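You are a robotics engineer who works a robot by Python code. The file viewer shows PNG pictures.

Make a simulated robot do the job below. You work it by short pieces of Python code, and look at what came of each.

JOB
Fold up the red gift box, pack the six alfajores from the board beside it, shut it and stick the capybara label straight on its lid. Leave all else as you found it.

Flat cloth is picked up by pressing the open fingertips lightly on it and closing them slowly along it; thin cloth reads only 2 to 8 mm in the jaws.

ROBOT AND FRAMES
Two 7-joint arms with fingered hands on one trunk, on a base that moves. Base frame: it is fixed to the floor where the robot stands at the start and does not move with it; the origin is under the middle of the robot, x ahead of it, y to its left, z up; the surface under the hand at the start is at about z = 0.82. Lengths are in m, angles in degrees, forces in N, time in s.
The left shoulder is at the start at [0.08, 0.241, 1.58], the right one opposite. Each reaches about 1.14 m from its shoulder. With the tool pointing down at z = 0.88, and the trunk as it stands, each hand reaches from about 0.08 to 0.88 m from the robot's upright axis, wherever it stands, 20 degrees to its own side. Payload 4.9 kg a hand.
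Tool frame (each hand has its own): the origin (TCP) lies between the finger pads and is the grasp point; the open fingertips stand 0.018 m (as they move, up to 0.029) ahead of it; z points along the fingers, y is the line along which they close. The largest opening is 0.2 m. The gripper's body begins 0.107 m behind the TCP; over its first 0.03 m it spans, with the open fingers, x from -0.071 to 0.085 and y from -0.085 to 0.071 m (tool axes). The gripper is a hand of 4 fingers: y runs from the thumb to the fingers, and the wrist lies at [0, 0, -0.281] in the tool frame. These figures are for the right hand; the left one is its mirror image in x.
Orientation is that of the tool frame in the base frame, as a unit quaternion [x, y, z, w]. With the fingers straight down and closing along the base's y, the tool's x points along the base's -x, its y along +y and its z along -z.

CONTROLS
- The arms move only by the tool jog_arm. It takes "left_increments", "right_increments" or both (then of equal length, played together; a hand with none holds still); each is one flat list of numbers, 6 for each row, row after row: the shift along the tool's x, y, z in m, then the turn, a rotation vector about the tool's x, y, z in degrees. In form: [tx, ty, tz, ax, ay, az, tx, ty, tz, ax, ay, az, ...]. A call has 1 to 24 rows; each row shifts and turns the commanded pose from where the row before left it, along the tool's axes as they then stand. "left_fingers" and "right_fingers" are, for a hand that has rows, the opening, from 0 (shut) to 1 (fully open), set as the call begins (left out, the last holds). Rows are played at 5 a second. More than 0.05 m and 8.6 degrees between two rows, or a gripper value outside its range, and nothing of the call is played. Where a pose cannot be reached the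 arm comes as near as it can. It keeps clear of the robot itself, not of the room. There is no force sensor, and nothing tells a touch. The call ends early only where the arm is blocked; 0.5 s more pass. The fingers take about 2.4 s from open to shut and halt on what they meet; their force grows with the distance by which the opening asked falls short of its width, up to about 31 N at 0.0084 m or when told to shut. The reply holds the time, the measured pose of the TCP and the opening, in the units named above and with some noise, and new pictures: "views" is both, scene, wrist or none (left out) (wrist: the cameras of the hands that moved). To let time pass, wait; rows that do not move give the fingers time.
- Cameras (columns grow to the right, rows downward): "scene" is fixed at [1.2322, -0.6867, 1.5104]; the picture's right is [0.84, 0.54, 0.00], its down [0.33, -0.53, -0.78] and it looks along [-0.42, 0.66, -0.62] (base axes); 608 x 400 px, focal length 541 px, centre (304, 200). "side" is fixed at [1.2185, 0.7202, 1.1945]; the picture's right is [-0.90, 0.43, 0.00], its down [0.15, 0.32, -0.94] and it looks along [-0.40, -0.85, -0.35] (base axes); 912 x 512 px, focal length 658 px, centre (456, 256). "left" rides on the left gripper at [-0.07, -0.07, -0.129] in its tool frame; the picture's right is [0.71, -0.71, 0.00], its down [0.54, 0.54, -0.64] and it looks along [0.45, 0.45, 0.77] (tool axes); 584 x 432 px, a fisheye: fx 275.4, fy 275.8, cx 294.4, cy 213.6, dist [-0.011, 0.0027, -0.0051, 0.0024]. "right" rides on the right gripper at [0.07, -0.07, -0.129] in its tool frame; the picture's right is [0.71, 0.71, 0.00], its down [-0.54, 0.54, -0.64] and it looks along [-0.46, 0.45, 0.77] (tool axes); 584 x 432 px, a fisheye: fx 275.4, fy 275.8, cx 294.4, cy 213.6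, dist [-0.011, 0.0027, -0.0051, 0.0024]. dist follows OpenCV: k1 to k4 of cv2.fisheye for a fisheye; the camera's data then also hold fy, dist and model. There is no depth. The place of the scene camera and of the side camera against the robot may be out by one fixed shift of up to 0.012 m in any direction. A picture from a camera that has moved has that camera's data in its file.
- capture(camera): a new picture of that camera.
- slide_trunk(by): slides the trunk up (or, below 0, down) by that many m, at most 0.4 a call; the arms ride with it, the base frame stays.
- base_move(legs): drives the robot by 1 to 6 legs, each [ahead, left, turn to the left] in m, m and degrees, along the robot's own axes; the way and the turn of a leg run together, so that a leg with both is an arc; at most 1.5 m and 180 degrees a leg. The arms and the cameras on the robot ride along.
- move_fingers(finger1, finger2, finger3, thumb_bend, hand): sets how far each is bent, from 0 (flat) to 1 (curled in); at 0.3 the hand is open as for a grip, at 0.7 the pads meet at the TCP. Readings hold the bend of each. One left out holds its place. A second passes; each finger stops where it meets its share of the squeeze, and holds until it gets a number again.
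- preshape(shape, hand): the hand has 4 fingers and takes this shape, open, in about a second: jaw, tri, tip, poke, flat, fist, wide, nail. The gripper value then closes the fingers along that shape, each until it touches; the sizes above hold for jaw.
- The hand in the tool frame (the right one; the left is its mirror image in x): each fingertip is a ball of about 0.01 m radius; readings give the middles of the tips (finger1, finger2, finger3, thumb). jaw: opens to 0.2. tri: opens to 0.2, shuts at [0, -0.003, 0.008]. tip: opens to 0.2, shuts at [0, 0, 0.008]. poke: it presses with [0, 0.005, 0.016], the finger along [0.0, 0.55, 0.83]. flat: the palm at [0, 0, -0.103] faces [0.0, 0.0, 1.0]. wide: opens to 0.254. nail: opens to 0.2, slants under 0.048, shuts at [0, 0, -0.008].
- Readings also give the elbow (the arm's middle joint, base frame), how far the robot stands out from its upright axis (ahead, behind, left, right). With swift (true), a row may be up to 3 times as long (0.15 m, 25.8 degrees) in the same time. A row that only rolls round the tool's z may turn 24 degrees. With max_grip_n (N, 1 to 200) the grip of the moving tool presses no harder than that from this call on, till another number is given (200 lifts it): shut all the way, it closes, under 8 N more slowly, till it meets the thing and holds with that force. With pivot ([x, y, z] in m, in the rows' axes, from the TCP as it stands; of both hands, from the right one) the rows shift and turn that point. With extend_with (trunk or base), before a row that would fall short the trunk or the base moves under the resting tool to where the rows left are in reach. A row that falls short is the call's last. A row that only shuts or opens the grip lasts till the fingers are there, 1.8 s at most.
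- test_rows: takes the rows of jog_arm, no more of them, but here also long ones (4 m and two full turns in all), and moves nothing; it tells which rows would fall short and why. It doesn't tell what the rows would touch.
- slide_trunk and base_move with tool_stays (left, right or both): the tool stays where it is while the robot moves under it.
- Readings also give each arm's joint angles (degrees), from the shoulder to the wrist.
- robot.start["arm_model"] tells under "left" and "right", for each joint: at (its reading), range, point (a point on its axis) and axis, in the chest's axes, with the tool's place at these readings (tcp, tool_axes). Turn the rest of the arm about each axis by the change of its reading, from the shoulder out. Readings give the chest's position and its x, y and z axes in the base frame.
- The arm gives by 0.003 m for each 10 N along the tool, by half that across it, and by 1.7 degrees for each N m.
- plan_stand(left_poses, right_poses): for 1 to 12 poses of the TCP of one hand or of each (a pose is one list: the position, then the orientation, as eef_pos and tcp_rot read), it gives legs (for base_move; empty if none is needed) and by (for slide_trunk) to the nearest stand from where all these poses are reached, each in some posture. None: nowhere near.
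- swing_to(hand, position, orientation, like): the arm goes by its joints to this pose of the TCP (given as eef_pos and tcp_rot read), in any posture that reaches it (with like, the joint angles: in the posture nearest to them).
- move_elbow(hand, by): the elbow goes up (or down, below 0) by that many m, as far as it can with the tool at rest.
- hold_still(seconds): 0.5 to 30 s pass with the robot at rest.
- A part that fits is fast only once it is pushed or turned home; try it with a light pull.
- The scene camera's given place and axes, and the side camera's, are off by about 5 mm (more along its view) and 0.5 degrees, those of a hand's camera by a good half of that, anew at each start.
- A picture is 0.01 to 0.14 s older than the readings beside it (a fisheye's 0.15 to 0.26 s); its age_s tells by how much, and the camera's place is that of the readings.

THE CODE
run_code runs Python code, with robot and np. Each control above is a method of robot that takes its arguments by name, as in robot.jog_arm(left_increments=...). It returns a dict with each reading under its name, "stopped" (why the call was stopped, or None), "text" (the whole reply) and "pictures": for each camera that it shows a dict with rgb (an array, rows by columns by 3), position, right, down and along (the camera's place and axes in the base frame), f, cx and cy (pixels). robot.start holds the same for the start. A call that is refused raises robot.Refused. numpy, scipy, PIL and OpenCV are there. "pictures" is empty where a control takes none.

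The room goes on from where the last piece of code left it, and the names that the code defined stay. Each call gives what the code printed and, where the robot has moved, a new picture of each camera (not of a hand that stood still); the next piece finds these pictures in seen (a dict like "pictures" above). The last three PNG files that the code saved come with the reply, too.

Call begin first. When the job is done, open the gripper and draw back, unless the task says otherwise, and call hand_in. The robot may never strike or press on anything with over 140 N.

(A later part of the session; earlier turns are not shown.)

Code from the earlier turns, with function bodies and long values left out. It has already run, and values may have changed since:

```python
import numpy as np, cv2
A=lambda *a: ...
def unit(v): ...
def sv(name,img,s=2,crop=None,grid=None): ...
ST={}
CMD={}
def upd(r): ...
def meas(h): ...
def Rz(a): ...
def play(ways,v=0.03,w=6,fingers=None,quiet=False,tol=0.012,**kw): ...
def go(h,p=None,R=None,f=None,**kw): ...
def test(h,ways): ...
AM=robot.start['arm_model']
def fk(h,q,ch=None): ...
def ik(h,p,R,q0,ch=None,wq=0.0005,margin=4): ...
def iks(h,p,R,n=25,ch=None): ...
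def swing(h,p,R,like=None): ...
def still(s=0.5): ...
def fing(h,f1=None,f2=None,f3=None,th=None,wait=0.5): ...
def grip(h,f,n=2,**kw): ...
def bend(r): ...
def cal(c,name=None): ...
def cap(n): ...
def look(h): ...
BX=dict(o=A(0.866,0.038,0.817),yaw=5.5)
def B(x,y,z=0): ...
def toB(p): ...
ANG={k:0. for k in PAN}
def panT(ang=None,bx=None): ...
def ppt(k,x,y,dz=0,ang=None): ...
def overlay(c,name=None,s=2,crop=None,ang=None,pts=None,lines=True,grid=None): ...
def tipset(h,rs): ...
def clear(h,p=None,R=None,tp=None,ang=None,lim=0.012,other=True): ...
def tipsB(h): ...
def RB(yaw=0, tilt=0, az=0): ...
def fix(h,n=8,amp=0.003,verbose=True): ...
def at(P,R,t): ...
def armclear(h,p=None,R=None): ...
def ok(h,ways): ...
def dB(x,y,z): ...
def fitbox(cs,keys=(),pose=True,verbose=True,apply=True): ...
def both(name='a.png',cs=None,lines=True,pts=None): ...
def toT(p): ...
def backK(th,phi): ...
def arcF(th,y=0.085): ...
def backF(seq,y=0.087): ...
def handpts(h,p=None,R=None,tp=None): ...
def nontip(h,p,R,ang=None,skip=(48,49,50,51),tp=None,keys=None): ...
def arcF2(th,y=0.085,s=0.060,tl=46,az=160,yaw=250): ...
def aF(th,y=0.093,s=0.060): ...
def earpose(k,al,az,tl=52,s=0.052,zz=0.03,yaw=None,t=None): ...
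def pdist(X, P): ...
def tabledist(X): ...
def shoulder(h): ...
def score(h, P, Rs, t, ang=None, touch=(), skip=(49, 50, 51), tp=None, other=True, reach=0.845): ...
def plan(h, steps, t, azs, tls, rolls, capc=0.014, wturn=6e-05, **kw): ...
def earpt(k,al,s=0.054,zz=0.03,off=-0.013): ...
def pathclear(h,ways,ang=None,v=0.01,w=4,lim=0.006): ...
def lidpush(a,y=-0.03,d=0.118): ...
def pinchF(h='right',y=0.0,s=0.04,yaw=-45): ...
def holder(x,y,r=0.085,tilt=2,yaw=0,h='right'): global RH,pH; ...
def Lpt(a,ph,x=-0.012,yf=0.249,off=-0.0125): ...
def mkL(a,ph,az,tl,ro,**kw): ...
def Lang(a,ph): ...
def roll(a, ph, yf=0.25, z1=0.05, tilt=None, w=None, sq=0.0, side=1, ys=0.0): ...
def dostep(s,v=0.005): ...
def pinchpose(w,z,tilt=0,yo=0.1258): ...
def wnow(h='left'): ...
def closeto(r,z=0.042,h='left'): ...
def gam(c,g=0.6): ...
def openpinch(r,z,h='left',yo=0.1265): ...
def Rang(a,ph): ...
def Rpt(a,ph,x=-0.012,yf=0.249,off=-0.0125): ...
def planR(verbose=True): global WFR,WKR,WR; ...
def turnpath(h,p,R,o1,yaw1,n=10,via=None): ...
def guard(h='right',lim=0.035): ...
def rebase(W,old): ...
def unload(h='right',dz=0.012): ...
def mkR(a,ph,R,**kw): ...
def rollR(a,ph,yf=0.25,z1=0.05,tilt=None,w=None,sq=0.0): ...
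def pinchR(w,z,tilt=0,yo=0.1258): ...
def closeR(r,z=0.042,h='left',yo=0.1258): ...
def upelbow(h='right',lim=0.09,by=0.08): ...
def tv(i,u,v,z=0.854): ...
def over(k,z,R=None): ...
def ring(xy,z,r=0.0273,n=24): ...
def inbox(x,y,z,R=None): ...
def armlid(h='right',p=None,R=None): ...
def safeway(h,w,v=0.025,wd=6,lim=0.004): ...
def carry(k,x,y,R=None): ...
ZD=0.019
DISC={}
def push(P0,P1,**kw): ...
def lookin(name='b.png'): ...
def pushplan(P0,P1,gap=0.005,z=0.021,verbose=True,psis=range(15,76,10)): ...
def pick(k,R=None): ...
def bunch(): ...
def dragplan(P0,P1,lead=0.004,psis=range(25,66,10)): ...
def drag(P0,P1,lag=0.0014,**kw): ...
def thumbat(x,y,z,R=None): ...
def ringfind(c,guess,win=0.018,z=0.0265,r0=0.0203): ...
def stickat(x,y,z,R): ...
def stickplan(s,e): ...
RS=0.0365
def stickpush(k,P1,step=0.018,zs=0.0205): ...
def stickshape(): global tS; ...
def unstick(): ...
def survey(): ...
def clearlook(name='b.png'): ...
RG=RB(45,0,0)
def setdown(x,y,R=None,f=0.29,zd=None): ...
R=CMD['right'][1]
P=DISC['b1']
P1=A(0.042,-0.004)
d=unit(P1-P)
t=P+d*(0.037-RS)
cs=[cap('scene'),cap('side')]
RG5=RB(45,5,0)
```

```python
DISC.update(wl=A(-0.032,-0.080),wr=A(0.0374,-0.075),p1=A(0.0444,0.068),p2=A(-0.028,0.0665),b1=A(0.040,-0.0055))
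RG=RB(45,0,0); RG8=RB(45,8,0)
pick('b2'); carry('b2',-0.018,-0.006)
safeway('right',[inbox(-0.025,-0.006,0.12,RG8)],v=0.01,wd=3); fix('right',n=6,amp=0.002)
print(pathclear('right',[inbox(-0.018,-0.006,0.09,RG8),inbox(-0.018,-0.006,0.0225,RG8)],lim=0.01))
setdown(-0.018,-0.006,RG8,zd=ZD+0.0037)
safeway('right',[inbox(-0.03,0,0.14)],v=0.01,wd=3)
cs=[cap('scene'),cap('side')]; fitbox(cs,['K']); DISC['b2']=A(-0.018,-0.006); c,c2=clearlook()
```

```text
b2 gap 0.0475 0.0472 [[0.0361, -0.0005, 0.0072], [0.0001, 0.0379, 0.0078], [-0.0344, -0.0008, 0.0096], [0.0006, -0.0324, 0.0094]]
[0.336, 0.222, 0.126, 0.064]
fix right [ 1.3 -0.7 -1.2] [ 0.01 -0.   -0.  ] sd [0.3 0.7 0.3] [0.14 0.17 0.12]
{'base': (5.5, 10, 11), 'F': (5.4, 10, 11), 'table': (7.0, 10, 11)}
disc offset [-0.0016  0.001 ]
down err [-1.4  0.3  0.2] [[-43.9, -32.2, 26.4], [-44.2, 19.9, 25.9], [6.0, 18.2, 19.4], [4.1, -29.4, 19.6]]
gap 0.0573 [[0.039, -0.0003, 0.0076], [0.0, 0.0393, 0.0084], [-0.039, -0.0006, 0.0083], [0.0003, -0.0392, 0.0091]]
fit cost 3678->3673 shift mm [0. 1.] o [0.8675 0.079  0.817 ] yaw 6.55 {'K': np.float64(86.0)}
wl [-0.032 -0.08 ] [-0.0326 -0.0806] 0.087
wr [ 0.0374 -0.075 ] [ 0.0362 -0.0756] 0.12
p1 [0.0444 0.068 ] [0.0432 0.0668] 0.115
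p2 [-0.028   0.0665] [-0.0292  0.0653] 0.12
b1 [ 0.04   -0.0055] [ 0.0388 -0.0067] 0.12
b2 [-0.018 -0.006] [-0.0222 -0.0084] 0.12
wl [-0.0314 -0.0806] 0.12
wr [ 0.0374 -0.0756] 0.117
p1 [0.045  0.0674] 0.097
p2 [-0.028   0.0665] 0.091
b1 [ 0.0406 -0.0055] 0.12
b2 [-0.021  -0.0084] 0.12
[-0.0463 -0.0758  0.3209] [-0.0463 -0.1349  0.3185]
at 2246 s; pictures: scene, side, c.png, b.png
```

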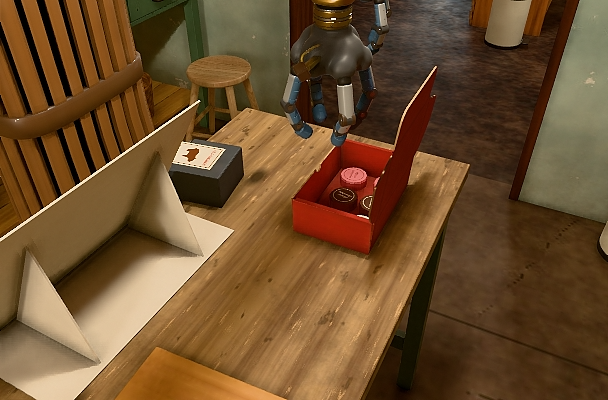

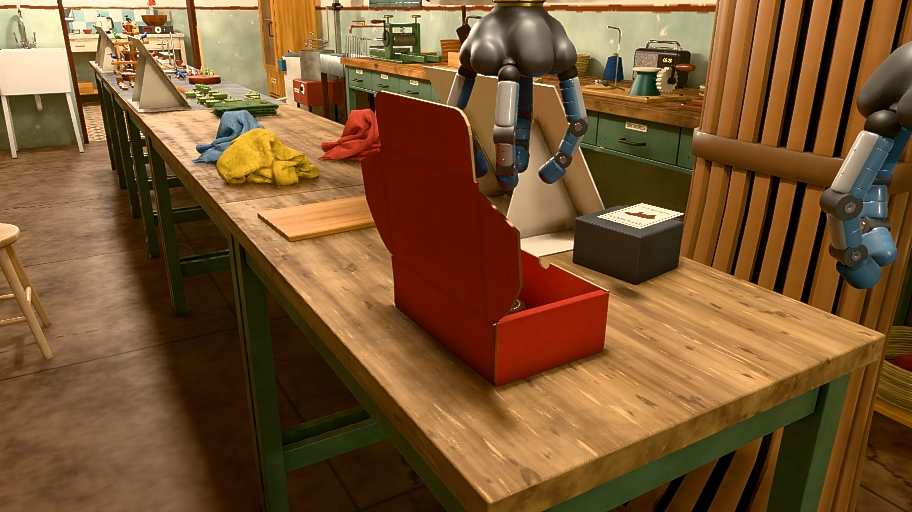

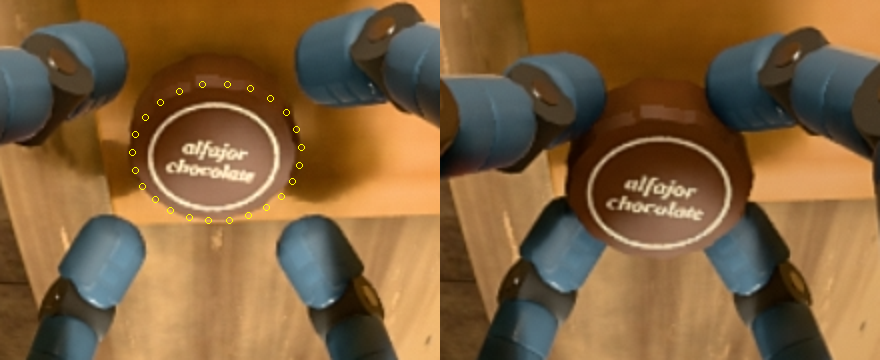

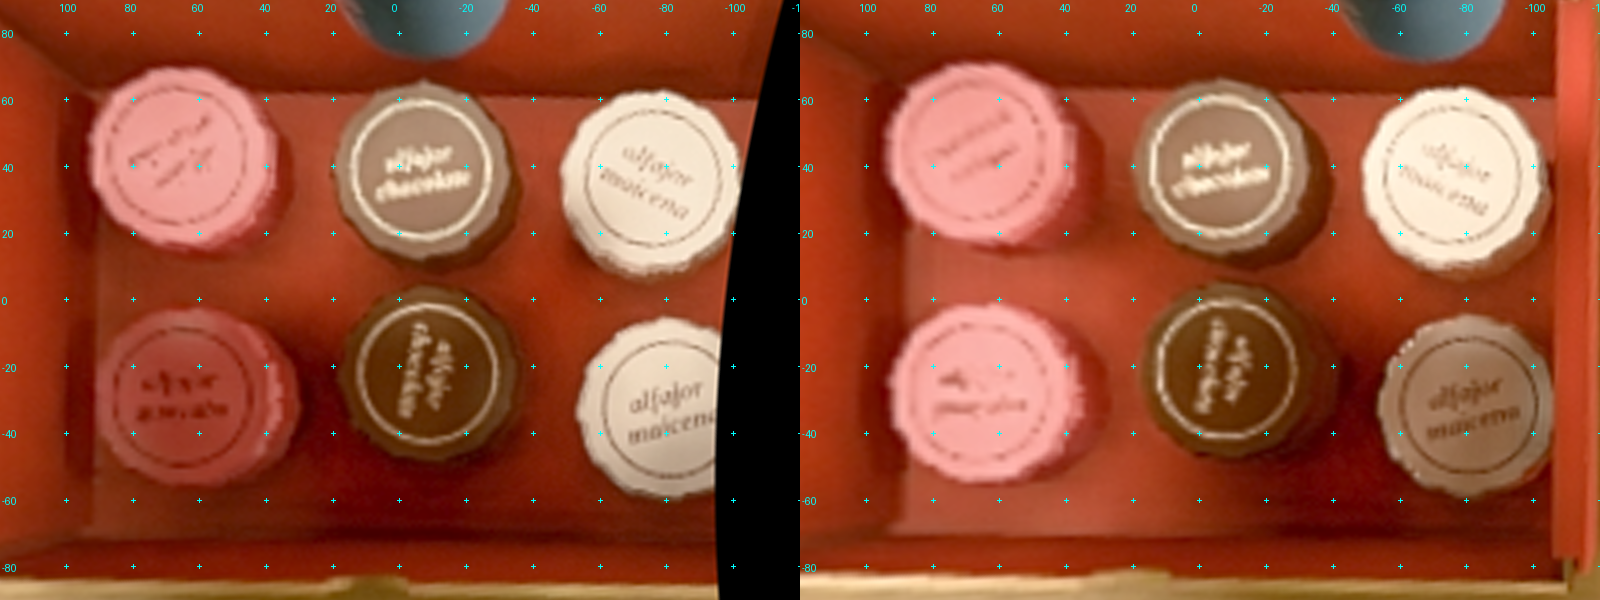

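```python
DISC.update(wl=A(-0.032,-0.0806),b2=A(-0.0216,-0.0084))
safeway('right',[inbox(-0.04,0.03,0.19,RB(10,20,280))],v=0.015,wd=5); stickshape()
R=RB(300+90-5,34,300); s=A(-0.0615,-0.0965)
w=[stickat(-0.055,-0.09,0.11,R),stickat(-0.056,-0.091,0.06,R),stickat(*s,0.045,R),stickat(*s,0.022,R),stickat(*(s+A(0.007,0.009)),0.022,R)]
for p,_ in w: print(clear('right',p,R,lim=0.012),armclear('right',p,R)['card'],armlid('right',p,R))
safeway('right',w[:1],v=0.015,wd=5); upelbow(lim=0.14,by=0.1); fix('right',n=6,amp=0.002)
go('right',*w[1],v=0.008,quiet=True); go('right',*w[2],v=0.003,quiet=True); guard()
c=cal(look('right')); overlay(gam(c,0.6),'c.png',3,(0,0,300,250),lines=False); print(tipsB('right')[3])
```

```text
[[0.0129, -0.0002, 0.0078], [0.0, 0.0118, 0.0096], [-0.0122, 0.0005, 0.0076], [-0.0001, -0.1477, -0.0161]]
{} 0.144 0.127
{'F': (8.6, 48), 'FR': (11.6, 51), 'Rr': (7.6, 48), 'Ri': (6.0, 51)} 0.113 0.098
{'F': (1.5, 48), 'FR': (5.8, 51), 'R': (6.5, 51), 'Rr': (4.7, 48), 'Ri': (0.5, 51)} 0.102 0.097
{'base': (9.0, 51), 'F': (0.1, 48), 'FR': (5.7, 51), 'R': (6.5, 51), 'Rr': (9.3, 45), 'Ri': (0.5, 51), 'table': (10.5, 51)} 0.088 0.088
{'base': (9.0, 51), 'F': (7.1, 48), 'Ri': (9.5, 51), 'table': (10.5, 51)} 0.09 0.081
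fix right [-1.7  0.4  0.4] [-0.13  0.   -0.15] sd [0.9 0.4 0.5] [0.08 0.15 0.1 ]
[-62.3523 -96.2902  44.4485]
at 2264 s; pictures: scene, right, side, c.png
```

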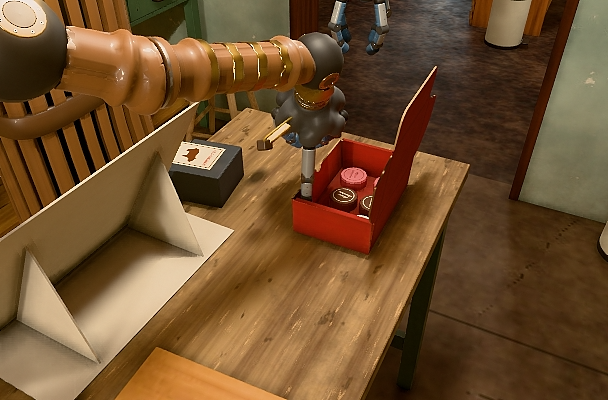

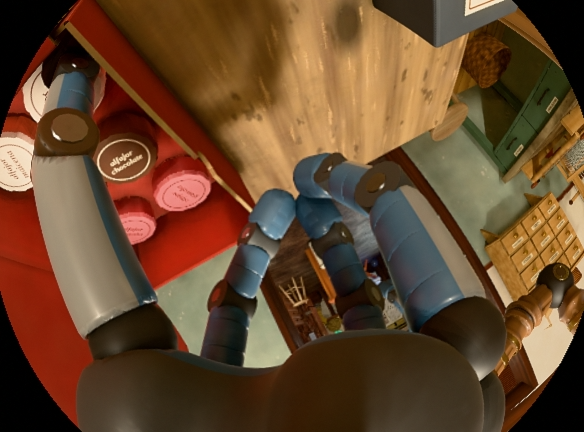

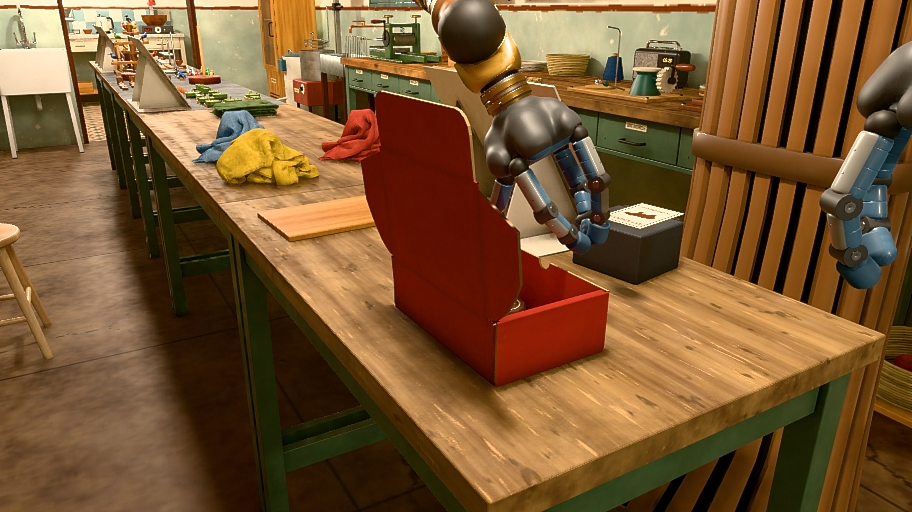

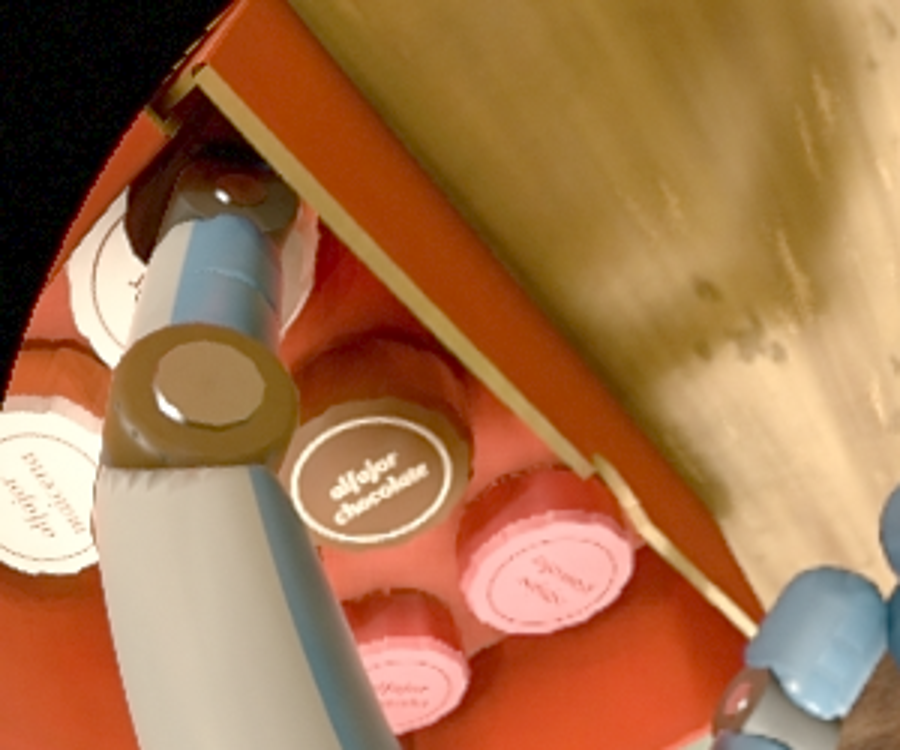

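```python
for z in (0.036,0.029,0.023):
    go('right',*stickat(*s,z,R),v=0.002,quiet=True); still(0.5); e=meas('right')[0]-CMD['right'][0]; print(z,(e*1000).round(1),tipsB('right')[3].round(1))
    if e[2]>0.003: break
zc=z
go('right',*stickat(*(s+A(0.007,0.009)),zc,R),v=0.0015,quiet=True); still(0.5); print(tipsB('right')[3].round(1))
play({'right':[stickat(*(s+A(0.005,0.007)),zc+0.003,R),stickat(-0.056,-0.089,0.05,R),stickat(-0.054,-0.087,0.11,R)]},v=0.006,quiet=True)
safeway('right',[stickat(-0.04,-0.06,0.125,R)]); unstick(); cs=[cap('scene'),cap('side')]; fitbox(cs,['K']); DISC['wl']=A(-0.024,-0.074); c,c2=clearlook()
```

```text
0.036 [ 0.5  0.3 -0.4] [-62.2 -92.3  35.6]
0.029 [-0.7 -0.   0.6] [-61.  -98.3  29.1]
0.023 [ 0.4  0.8 -0.7] [-59.8 -97.6  21.8]
[-51.7 -89.4  22.7]
fit cost 4962->3462 shift mm [ 2.  -3.5] o [0.8695 0.0755 0.817 ] yaw 7.75 {'K': np.float64(86.0)}
wl [-0.024 -0.074] [-0.021 -0.074] 0.1
wr [ 0.0374 -0.075 ] [ 0.0374 -0.075 ] 0.119
p1 [0.0444 0.068 ] [0.0444 0.068 ] 0.108
p2 [-0.028   0.0665] [-0.028   0.0665] 0.119
b1 [ 0.04   -0.0055] [ 0.04   -0.0055] 0.12
b2 [-0.0216 -0.0084] [-0.021  -0.0078] 0.12
wl [-0.0216 -0.0752] 0.12
wr [ 0.0368 -0.0762] 0.115
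p1 [0.0438 0.0674] 0.091
p2 [-0.0292  0.0665] 0.095
b1 [ 0.0388 -0.0061] 0.12
b2 [-0.0222 -0.0084] 0.12
[-0.0464 -0.0749  0.3177] [-0.0458 -0.1357  0.3182]
at 2296 s; pictures: scene, right, side, b.png
```

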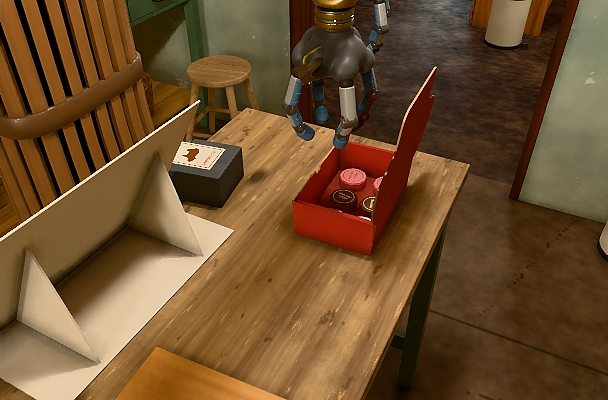

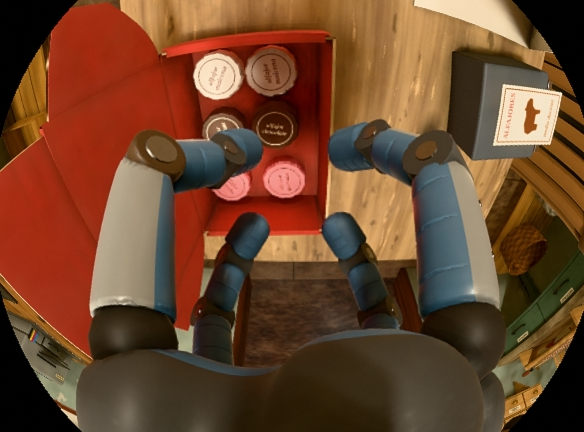

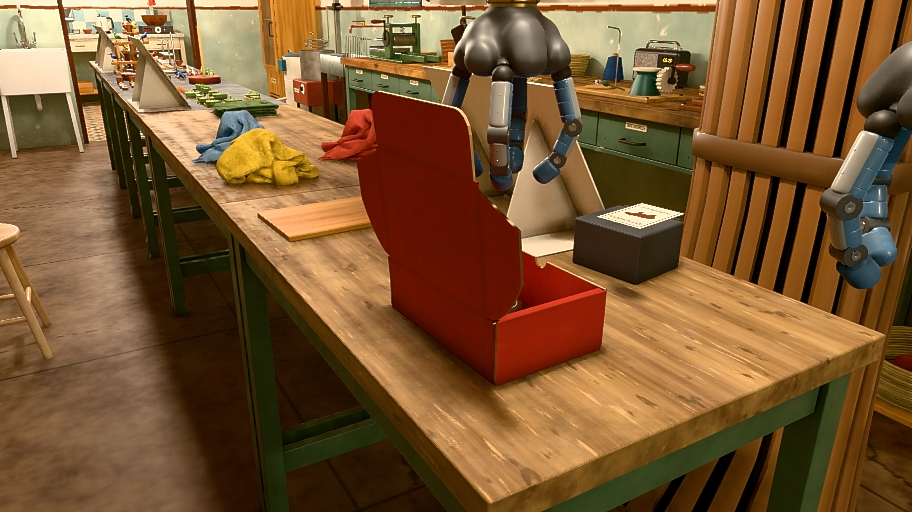

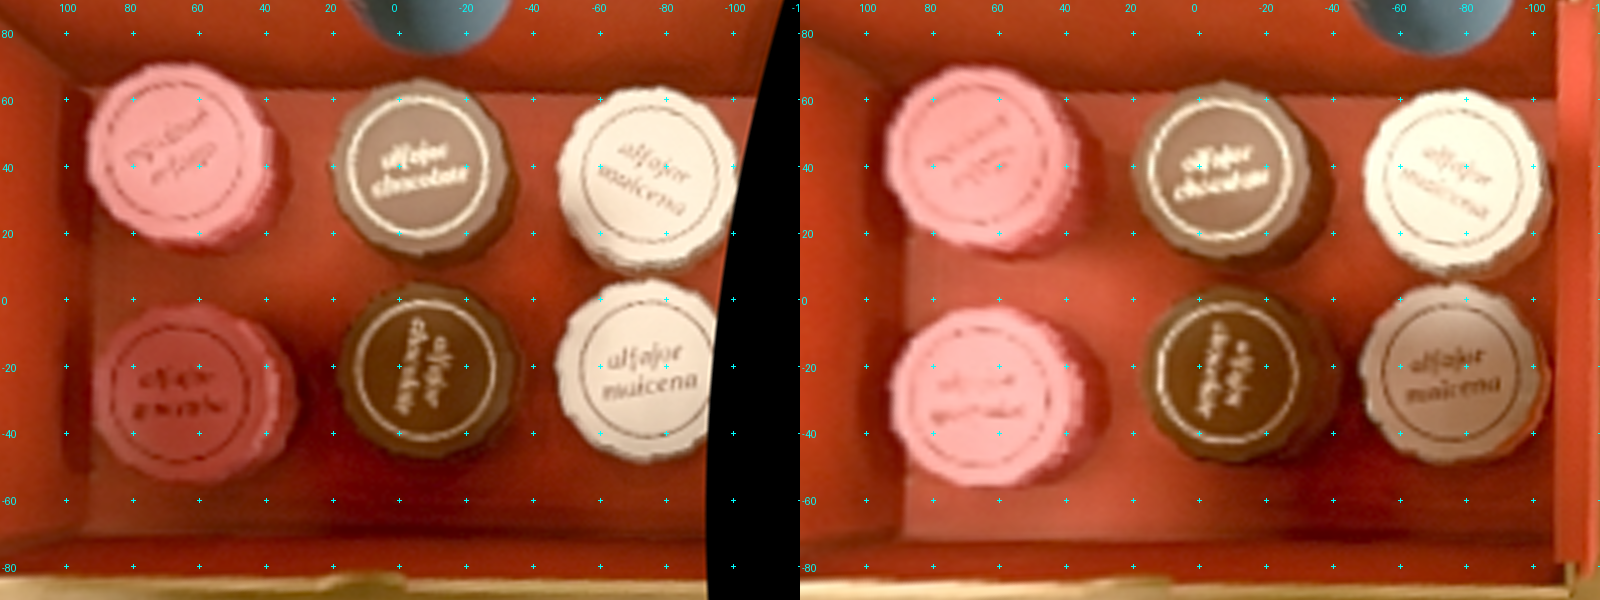

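```python
cs=[cap('scene'),cap('side')]; fitbox(cs,['K','lid','DL','DR','T'])
HS={'left':('DL',1),'right':('DR',-1)}
def flapframe(k,s,ang):
    R,t=panT(ang)[k]; return R[:,0],s*R[:,1],R[:,2]   # e_u, e_w, inner normal
def fork(h,dl,tilt,az,r=0.021,u=0.097,w=0.036,eff=0.020,neutral=False,back=0.0,ang=None):
    k,s=HS[h]; an=dict(ang or {}); an[k]=dl; eu,ew,n=flapframe(k,s,an); P=ppt(k,0.147+u,s*(0.104+w),0,ang=an)
    tgt=0.7071 if neutral else eff/(2*r); azz=az if s>0 else -az; nom=(135+dl) if s>0 else (45-dl)
    best=min(np.arange(-25,45,0.25),key=lambda g:abs(n@RB(nom+s*g,tilt,azz)[:,1]-tgt)+(0 if ew@RB(nom+s*g,tilt,azz)[:,1]<0 else 9))
    R=RB(nom+s*best,tilt,azz); return at(P,R,A(0,0,0.008+back)),R
DS=[0,10,20,32,45,60,75,88]
def forkori(dl): return np.interp(dl,[0,88],[12,34]),np.interp(dl,[0,88],[75,158])
tp21=lambda h:tipset(h,[0.021]*4)
for h in HS:
    k,s=HS[h]; W_=[fork(h,0,*forkori(0),neutral=True,back=0.07),fork(h,0,*forkori(0),neutral=True)]+[fork(h,d,*forkori(d)) for d in DS]
    for (p,R),d in zip(W_,[0,0]+DS):
        o='left' if h=='right' else 'right'
        print(h,d,(toB(p)*1000).round(0),clear(h,p,R,tp=tp21(h),ang={k:d},lim=0.012,other=handpts(o,*fork(o,d,*forkori(d)),tp21(o))),armclear(h,p,R) if h=='right' else ik(h,p,R,ST[h+'_joint angles'])[0].round(0))
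    test(h,W_)
both('a.png',cs)
```

```text
fit cost 3952->3910 shift mm [0. 0.] o [0.8695 0.0755 0.817 ] yaw 7.75 {'K': np.float64(86.0), 'lid': np.float64(-2.5), 'DL': np.float64(-1.0), 'DR': np.float64(0.5), 'T': np.float64(-0.5)}
left 0 [ 95. 156. 246.] {} [-103.  -33.   90.  112.   46.  -93. -103.]
left 0 [ 91. 142. 178.] {'DL': (3.3, 51)} [ -37.   26.   52.   89.  -10. -111. -147.]
left 0 [ 91. 142. 178.] {'lid': (5.6, 22), 'DL': (-1.5, 51)} [ -37.   26.   52.   89.  -10. -111. -131.]
left 10 [ 85. 141. 179.] {'lid': (6.2, 22), 'DL': (-1.5, 51)} [-103.  -25.   90.  106.   40.  -90.  -83.]
left 20 [ 78. 140. 179.] {'lid': (7.0, 22), 'DL': (-1.5, 25)} [-103.  -26.   90.  105.   41.  -88.  -73.]
left 32 [ 71. 137. 180.] {'lid': (8.1, 22), 'DL': (-1.5, 25)} [-103.  -25.   90.  105.   42.  -87.  -62.]
left 45 [ 64. 132. 180.] {'lid': (9.5, 22), 'DL': (-1.5, 51)} [-103.  -24.   90.  106.   40.  -85.  -50.]
left 60 [ 57. 125. 181.] {'lid': (11.2, 22), 'DL': (-1.5, 25)} [-97. -12.  92. 109.  28. -87. -45.]
left 75 [ 53. 116. 181.] {'DL': (-1.7, 22)} [-62.  -8.  57. 113.  19. -81. -35.]
left 88 [ 51. 107. 181.] {'lid': (11.7, 25), 'DL': (-2.4, 22)} [-58. -12.  47. 115.  12. -73. -17.]
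left hand would fall short: row 1, 2, 3, 4, 5, 6, 7 (row 1: joint 1 at its end (1 is at the shoulder); short by 0.12 m and 6.0 degrees; another posture of the arm reaches the last pose; with extend_with the robot looks for a place from which the rows are in reach)
left fingertips at the last pose, as now bent (base frame): [[0.892, 0.151, 0.986], [0.94, 0.172, 1.014], [0.927, 0.227, 0.996], [0.878, 0.206, 0.967]]
right 0 [  95. -156.  246.] {} {'q': [38.0, 71.0, -104.0, 91.0, 81.0, -70.0, -82.0], 'e': np.float64(0.0), 'card': 0.293, 'elbow': [0.79, -0.46, 1.44]}
right 0 [  91. -142.  178.] {'DR': (3.3, 51)} {'q': [36.0, 67.0, -107.0, 85.0, 78.0, -65.0, -83.0], 'e': np.float64(0.0), 'card': 0.256, 'elbow': [0.79, -0.43, 1.41]}
right 0 [  91. -142.  178.] {'lid': (5.6, 22), 'DR': (-1.5, 51)} {'q': [36.0, 66.0, -106.0, 85.0, 77.0, -66.0, -67.0], 'e': np.float64(0.0), 'card': 0.252, 'elbow': [0.78, -0.43, 1.4]}
right 10 [  85. -141.  179.] {'lid': (6.2, 22), 'DR': (-1.5, 25)} {'q': [39.0, 65.0, -106.0, 88.0, 75.0, -64.0, -57.0], 'e': np.float64(0.0), 'card': 0.238, 'elbow': [0.77, -0.45, 1.39]}
right 20 [  78. -140.  179.] {'lid': (7.0, 22), 'DR': (-1.5, 51)} {'q': [42.0, 64.0, -106.0, 91.0, 73.0, -62.0, -47.0], 'e': np.float64(0.0), 'card': 0.223, 'elbow': [0.75, -0.47, 1.38]}
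right 32 [  71. -137.  180.] {'lid': (8.1, 22), 'DR': (-1.5, 25)} {'q': [46.0, 61.0, -107.0, 96.0, 67.0, -60.0, -33.0], 'e': np.float64(0.0), 'card': 0.2, 'elbow': [0.73, -0.49, 1.37]}
right 45 [  64. -132.  180.] {'lid': (9.5, 22), 'DR': (-1.5, 51)} {'q': [51.0, 56.0, -107.0, 101.0, 57.0, -59.0, -19.0], 'e': np.float64(0.0), 'card': 0.166, 'elbow': [0.7, -0.5, 1.33]}
right 60 [  57. -125.  181.] {'lid': (11.2, 22), 'DR': (-1.5, 25)} {'q': [57.0, 48.0, -106.0, 106.0, 43.0, -62.0, -5.0], 'e': np.float64(0.0), 'card': 0.12, 'elbow': [0.65, -0.49, 1.28]}
right 75 [  53. -116.  181.] {'DR': (-1.7, 22)} {'q': [62.0, 39.0, -107.0, 110.0, 28.0, -66.0, 7.0], 'e': np.float64(0.0), 'card': 0.083, 'elbow': [0.59, -0.47, 1.24]}
right 88 [  51. -107.  181.] {'lid': (11.7, 25), 'DR': (-2.4, 22)} {'q': [65.0, 33.0, -110.0, 112.0, 14.0, -68.0, 19.0], 'e': np.float64(0.0), 'card': 0.064, 'elbow': [0.56, -0.44, 1.21]}
every row is in reach
right fingertips at the last pose, as now bent (base frame): [[0.913, 0.011, 0.986], [0.963, 0.003, 1.013], [0.964, -0.05, 0.996], [0.915, -0.043, 0.969]]
at 2296 s; pictures: scene, side, a.png
```

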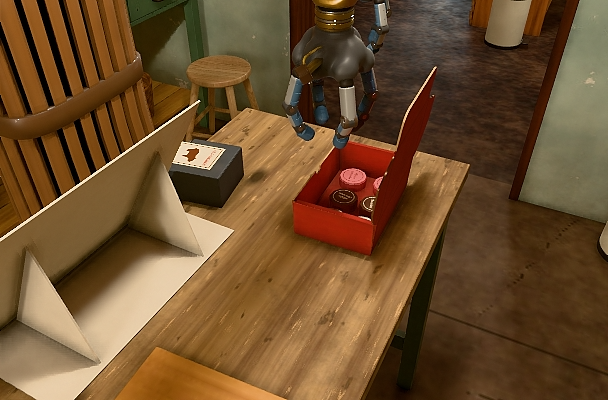

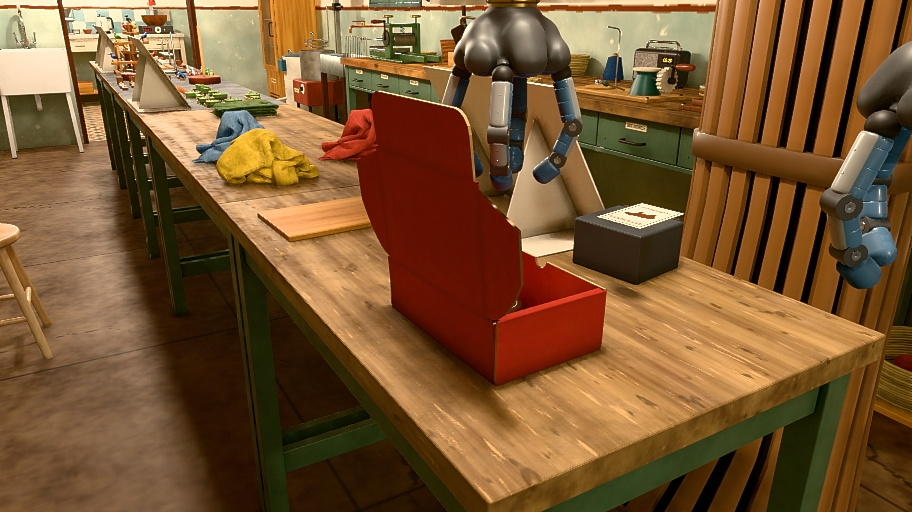

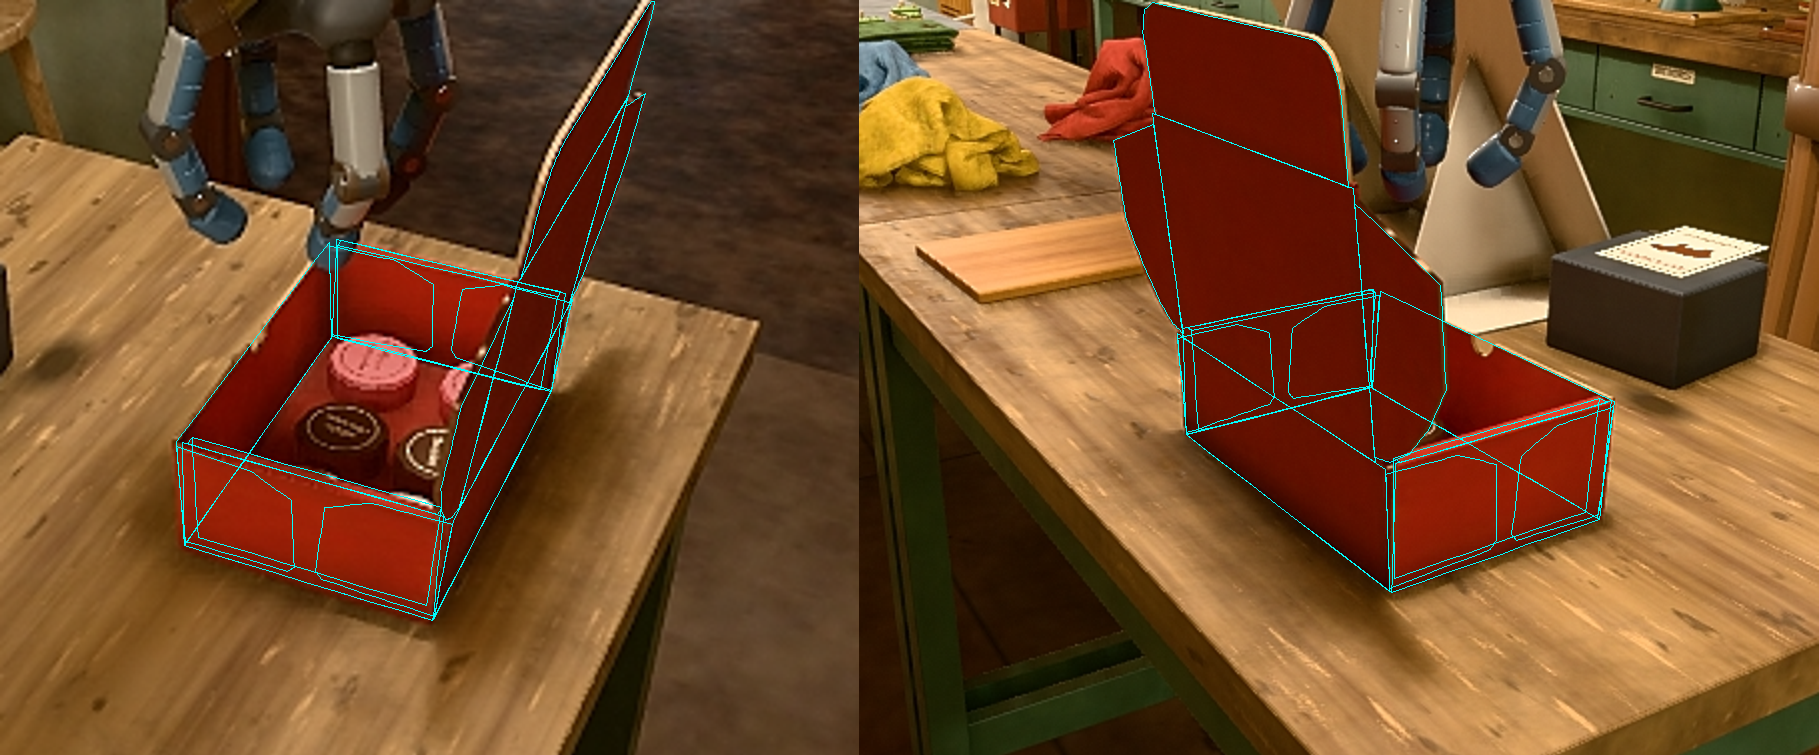

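```python
print(AM['left']['range'],ST['left_joint angles'],ST['left_elbow'],meas('left')[0])
WLf=[fork('left',0,*forkori(0),neutral=True,back=0.07),fork('left',0,*forkori(0),neutral=True)]+[fork('left',d,*forkori(d)) for d in DS]
pv=WLf[0][0]+dB(-0.05,0.12,0.03); Rv=WLf[0][1]
sol=iks('left',pv,Rv,n=60); seen_=[]
lo,hi=A(AM['left']['range']).T
for q in sorted(sol,key=lambda q:q[0]):
    if all(np.abs(q-s).max()>20 for s in seen_):
        seen_.append(q); qq=q; worst=99; E=0
        for p,R in WLf:
            qq,e=ik('left',p,R,qq); worst=min(worst,np.minimum(qq-lo,hi-qq).min()); E=max(E,e)
        print(q.round(0),fk('left',q)[2][3].round(2),'margin',round(worst),round(E,4),qq.round(0))
```

```text
[[-107.0, 107.0], [-66.0, 124.0], [-147.0, 147.0], [2.0, 147.0], [-164.0, 164.0], [-115.0, 115.0], [-172.0, 172.0]] [-65.2, -39.4, 66.1, 122.7, 36.3, -101.3, -103.9] [0.2591, 0.4647, 1.2378] [0.677  0.436  1.0031]
[ -40.   54.   89.  103.  -52. -110.  168.] [0.69 0.05 1.33] margin 4 0.2266 [-25.  92. 143. 124. -31. -82. 168.]
[-39.  54.  89. 103. 128. 110. -12.] [0.69 0.05 1.33] margin 4 0.0025 [-46.  87. 143. 115. 160.  61.  40.]
[-36.  77. 107. 103. 109.  89. -24.] [0.76 0.03 1.48] margin 4 0.0025 [-46.  87. 143. 115. 160.  61.  40.]
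[-34.  82. 112. 103. -76. -83. 155.] [0.77 0.04 1.51] margin 4 0.2266 [-25.  92. 143. 124. -31. -82. 168.]
[-18. 105. 138. 103.  83.  53. -27.] [0.8  0.15 1.68] margin 4 0.0025 [-46.  87. 143. 115. 160.  61.  40.]
[  44.  108. -143.  103.  -58.   31.   75.] [0.66 0.53 1.7 ] margin 4 0.0187 [ 102.   19. -117.  115. -160.   71.  168.]
[  44.  108. -143.  103.  122.  -31. -105.] [0.66 0.53 1.7 ] margin 4 0.0 [  66.   57. -122.  115.   19.  -57.   42.]
[  65.   37.  -71.  103. -129.  111.   70.] [0.49 0.47 1.24] margin 4 0.0188 [ -78.  -19.   63.  115. -160.   71.  168.]
[  65.   37.  -71.  103.   50. -111. -110.] [0.49 0.47 1.24] margin 11 0.0 [ 63. -15. -56. 115.   4. -77. -43.]
[  66.   76. -107.  103.   83.  -72.  -94.] [0.54 0.61 1.47] margin 24 0.0 [  83.   35. -116.  115.   18.  -66.   12.]
at 2296 s; pictures: none, as the robot has not moved
```

```python
ps=A(0.72,0.60,1.10)
ok('left',[(A(0.69,0.58,1.06),CMD['left'][1])]); go('left',A(0.69,0.58,1.06),v=0.03,quiet=True)
q,e=ik('left',ps,Rv,[75,76,-107,103,83,-72,-94]); print(q.round(0),e)
swing('left',ps,Rv,like=q)
go('left',ps,Rv,quiet=True); test('left',[(pv,Rv)]+WLf)
```

```text
[  94.   80. -109.  101.   88.  -75. -124.] 8.097899720703288e-07
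None
left t 2311.3 p [0.7198 0.6006 1.1003] err mm [0. 0. 0.] rot 0.0 gap 0.0452 q [95.5, 77.6, -106.8, 102.1, 86.2, -77.1, -124.4]
elbow [0.3198, 0.647, 1.4813]
every row is in reach
left fingertips at the last pose, as now bent (base frame): [[0.893, 0.149, 0.984], [0.941, 0.17, 1.012], [0.927, 0.225, 0.994], [0.878, 0.204, 0.966]]
at 2312 s; pictures: scene, left, side
```

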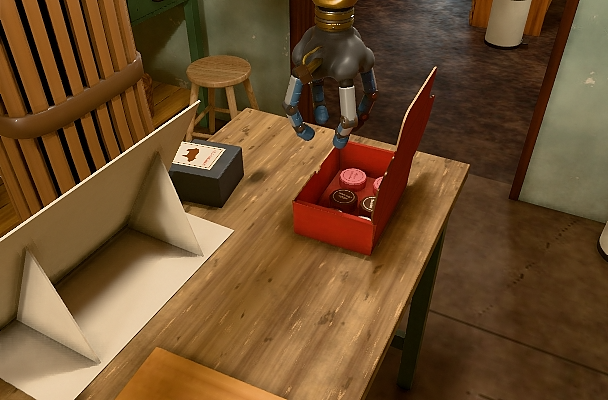

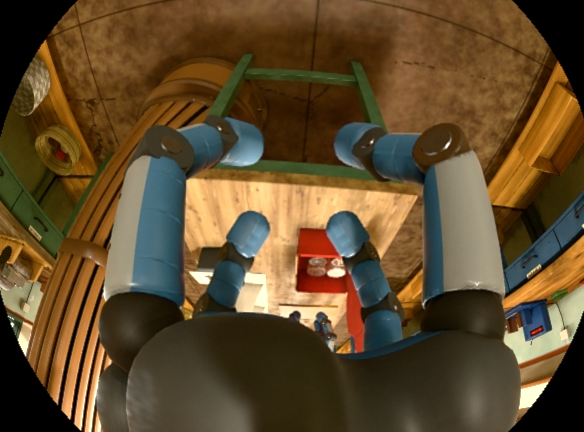

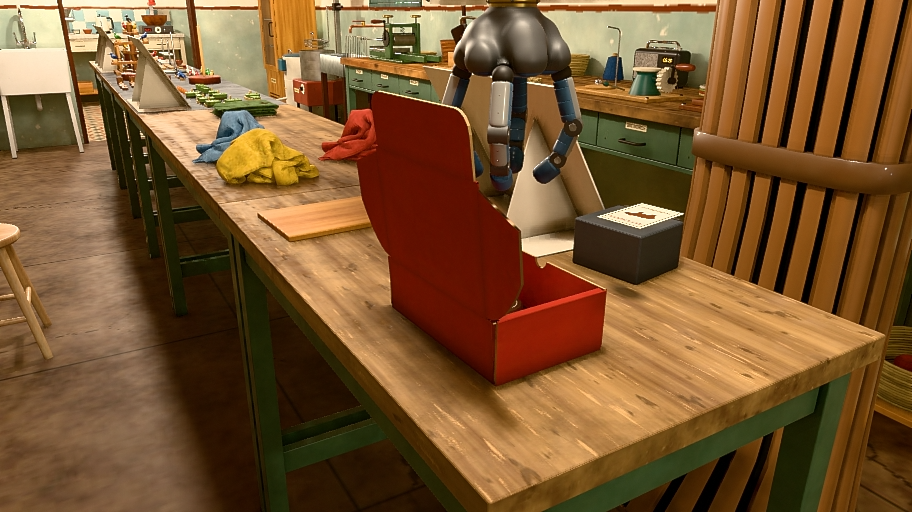

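```python
def allf(h,r,wait=0.5): b=bend(r); fing(h,b,b,b,b,wait=wait)
for h in HS: upd(robot.jog_arm(**{h+'_increments':[0.]*6},max_grip_n=200)); allf(h,0.032,wait=0)
still(1.0)
PRE={h:fork(h,0,*forkori(0),neutral=True,back=0.065,w=0.040) for h in HS}
safeway('right',[(B(-0.03,-0.22,0.26),RG),(PRE['right'][0]+dB(0,-0.06,0.01),PRE['right'][1]),PRE['right']],v=0.025)
safeway('left',[(PRE['left'][0]+dB(0,0.08,0.01),PRE['left'][1]),PRE['left']],v=0.025)
fix(['left','right'],n=6,amp=0.002)
cl=cal(look('left')); cr=cal(look('right'))
sv('b.png',np.hstack([np.array(overlay(gam(c,0.7),None,2,(130,0,460,330))) for c in (cl,cr)]),1)
sv('c.png',np.hstack([np.array(overlay(gam(c,0.7),None,2,(130,0,460,330),lines=False)) for c in (cl,cr)]),1)
```

```text
fix left [ 1.3 -1.1 -2.7] [0.17 0.27 0.1 ] sd [0.7 0.8 0.7] [0.1  0.15 0.15]
fix right [0.7 1.4 0.1] [0.13 0.07 0.2 ] sd [0.4 0.6 0.8] [0.1 0.1 0.1]
at 2334 s; pictures: scene, right, left, side, b.png, c.png
```

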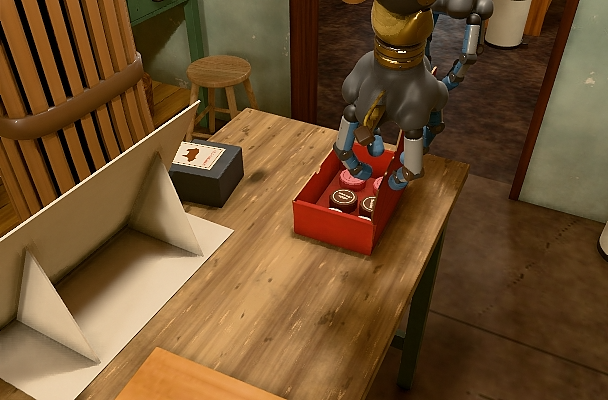

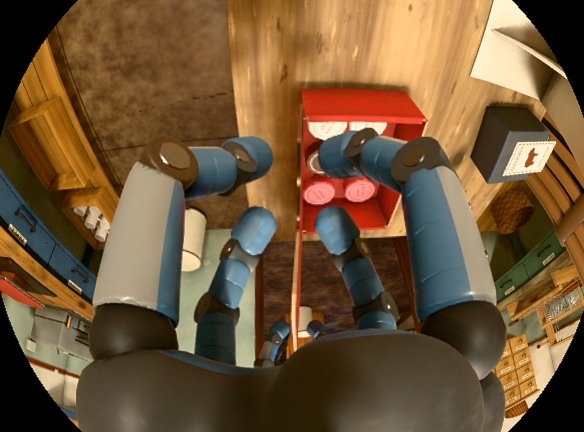

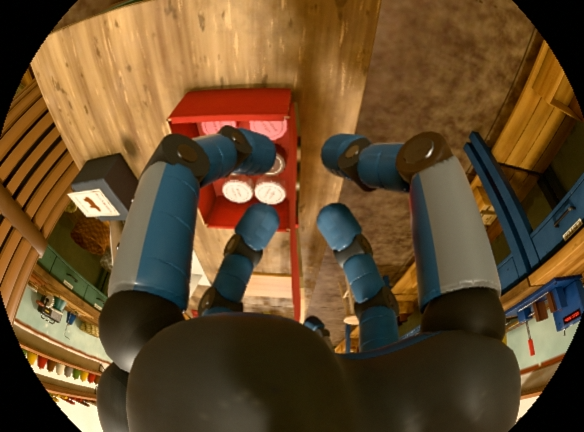

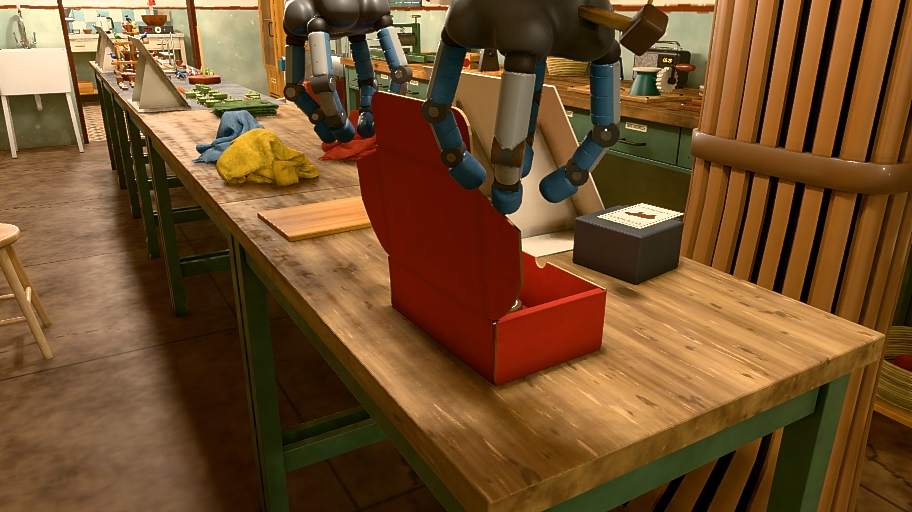

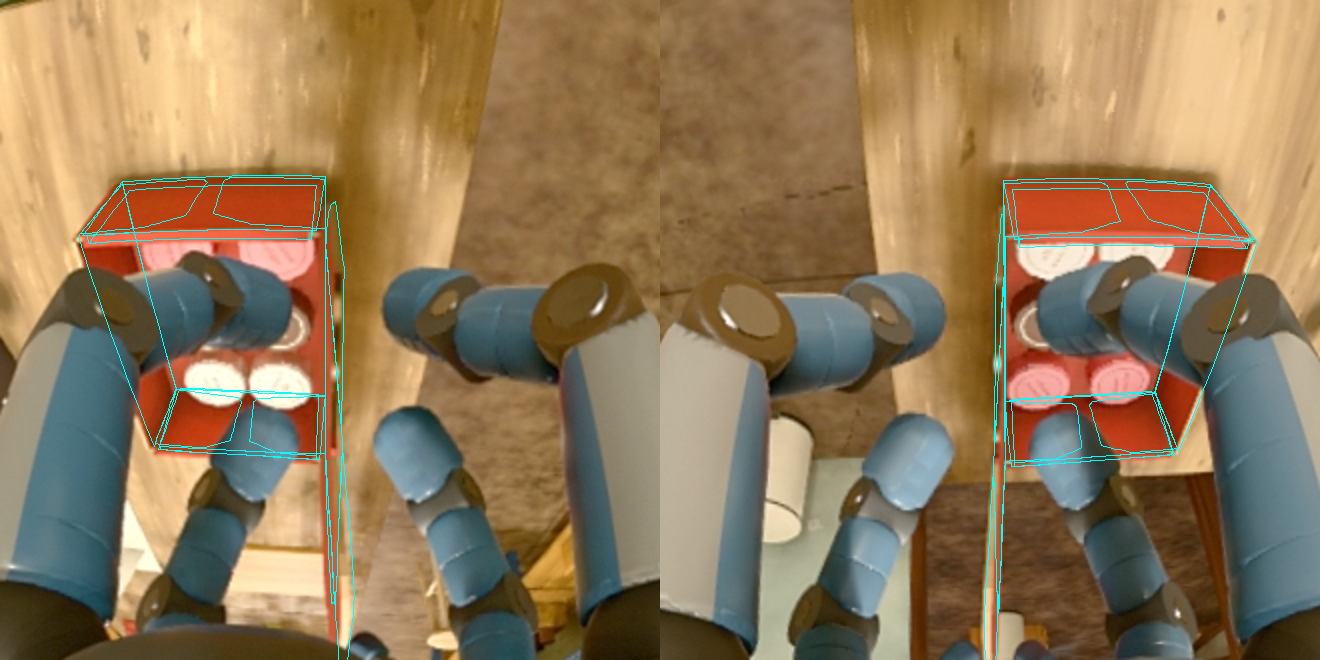

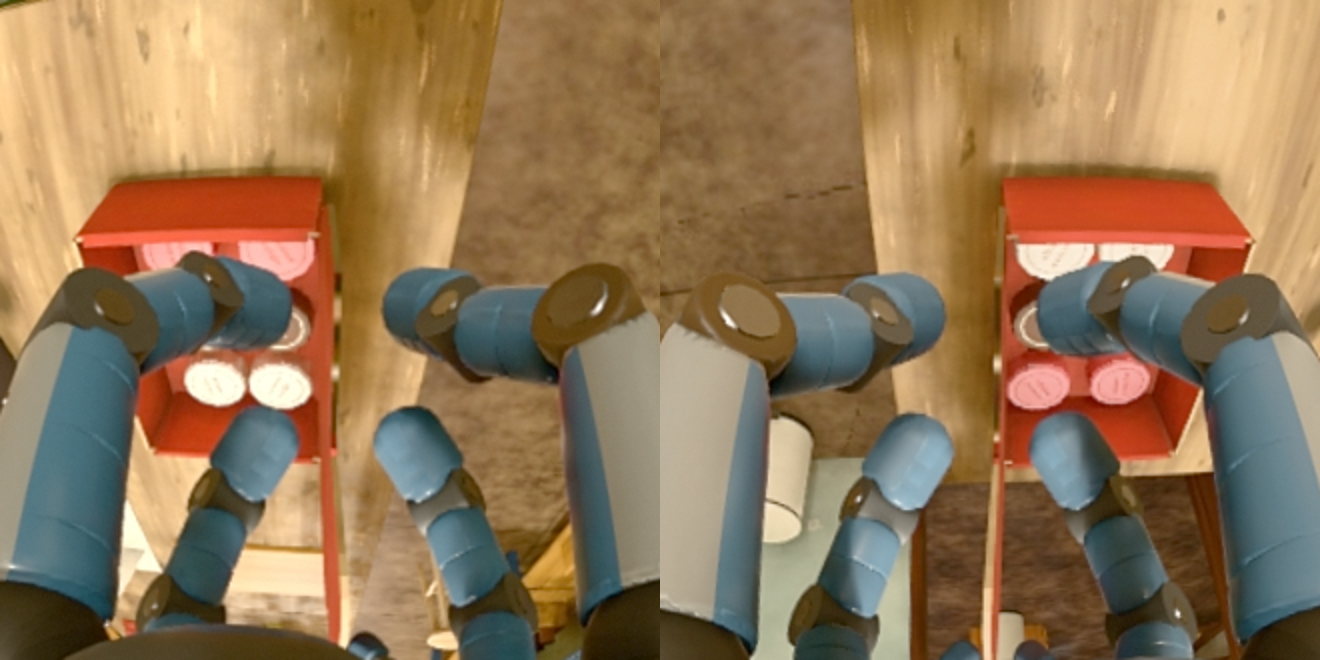

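```python
FW=0.038
def two(f): return {h:[f(h)] for h in HS}
play(two(lambda h:fork(h,0,*forkori(0),neutral=True,w=FW+0.002)),v=0.008,quiet=True); guard()
for h in HS: allf(h,0.021,wait=0)
still(1.0); print(ST['left_fingertips'],ST['right_fingertips'])
BXp=dict(BX)
play({h:[fork(h,d,*forkori(d),w=FW) for d in (0,10,20,32,45)] for h in HS},v=0.004,w=2.5); still(0.5); print(guard())
ANG.update(DL=45,DR=45)
cs=[cap('scene'),cap('side')]; fitbox(cs,['lid','DL','DR'],apply=False); both('a.png',cs)
cl=cal(look('left')); cr=cal(look('right'))
sv('b.png',np.hstack([np.array(overlay(gam(c,0.7),None,2,(130,0,460,330))) for c in (cl,cr)]),1); print(ST['left_fingertips'],ST['right_fingertips'])
```

```text
[[-0.0219, -0.0004, 0.0087], [0.0003, 0.0234, 0.0078], [0.0212, 0.0005, 0.0086], [0.0001, -0.0231, 0.0083]] [[0.0226, 0.0, 0.0078], [-0.0004, 0.0221, 0.0078], [-0.0229, -0.0003, 0.0083], [-0.0002, -0.0221, 0.0079]]
left t 2345.9 p [0.9133 0.2145 0.9976] err mm [ 0.  -1.9  0. ] rot 0.2 gap 0.017 q [68.0, 51.7, -105.8, 105.0, 56.4, -65.2, -29.4]
right t 2345.9 p [ 0.9508 -0.0478  0.998 ] err mm [1.5 0.7 0.4] rot 0.4 gap 0.0187 q [50.1, 61.0, -110.4, 102.3, 58.1, -55.5, -15.0]
0.187
fit cost 2405->1327 shift mm [-3.5 -1. ] o [0.866  0.0745 0.817 ] yaw 6.55 {'lid': np.float64(-4.0), 'DL': np.float64(61.0), 'DR': np.float64(45.0)}
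[[-0.0219, -0.0004, 0.0087], [0.0008, 0.0231, 0.0087], [0.0212, 0.0005, 0.0086], [-0.0003, -0.0215, 0.0077]] [[0.0226, 0.0, 0.0078], [-0.0021, 0.0221, 0.0086], [-0.0229, -0.0003, 0.0083], [-0.0005, -0.0298, 0.0141]]
at 2348 s; pictures: scene, right, left, side, a.png, b.png
```

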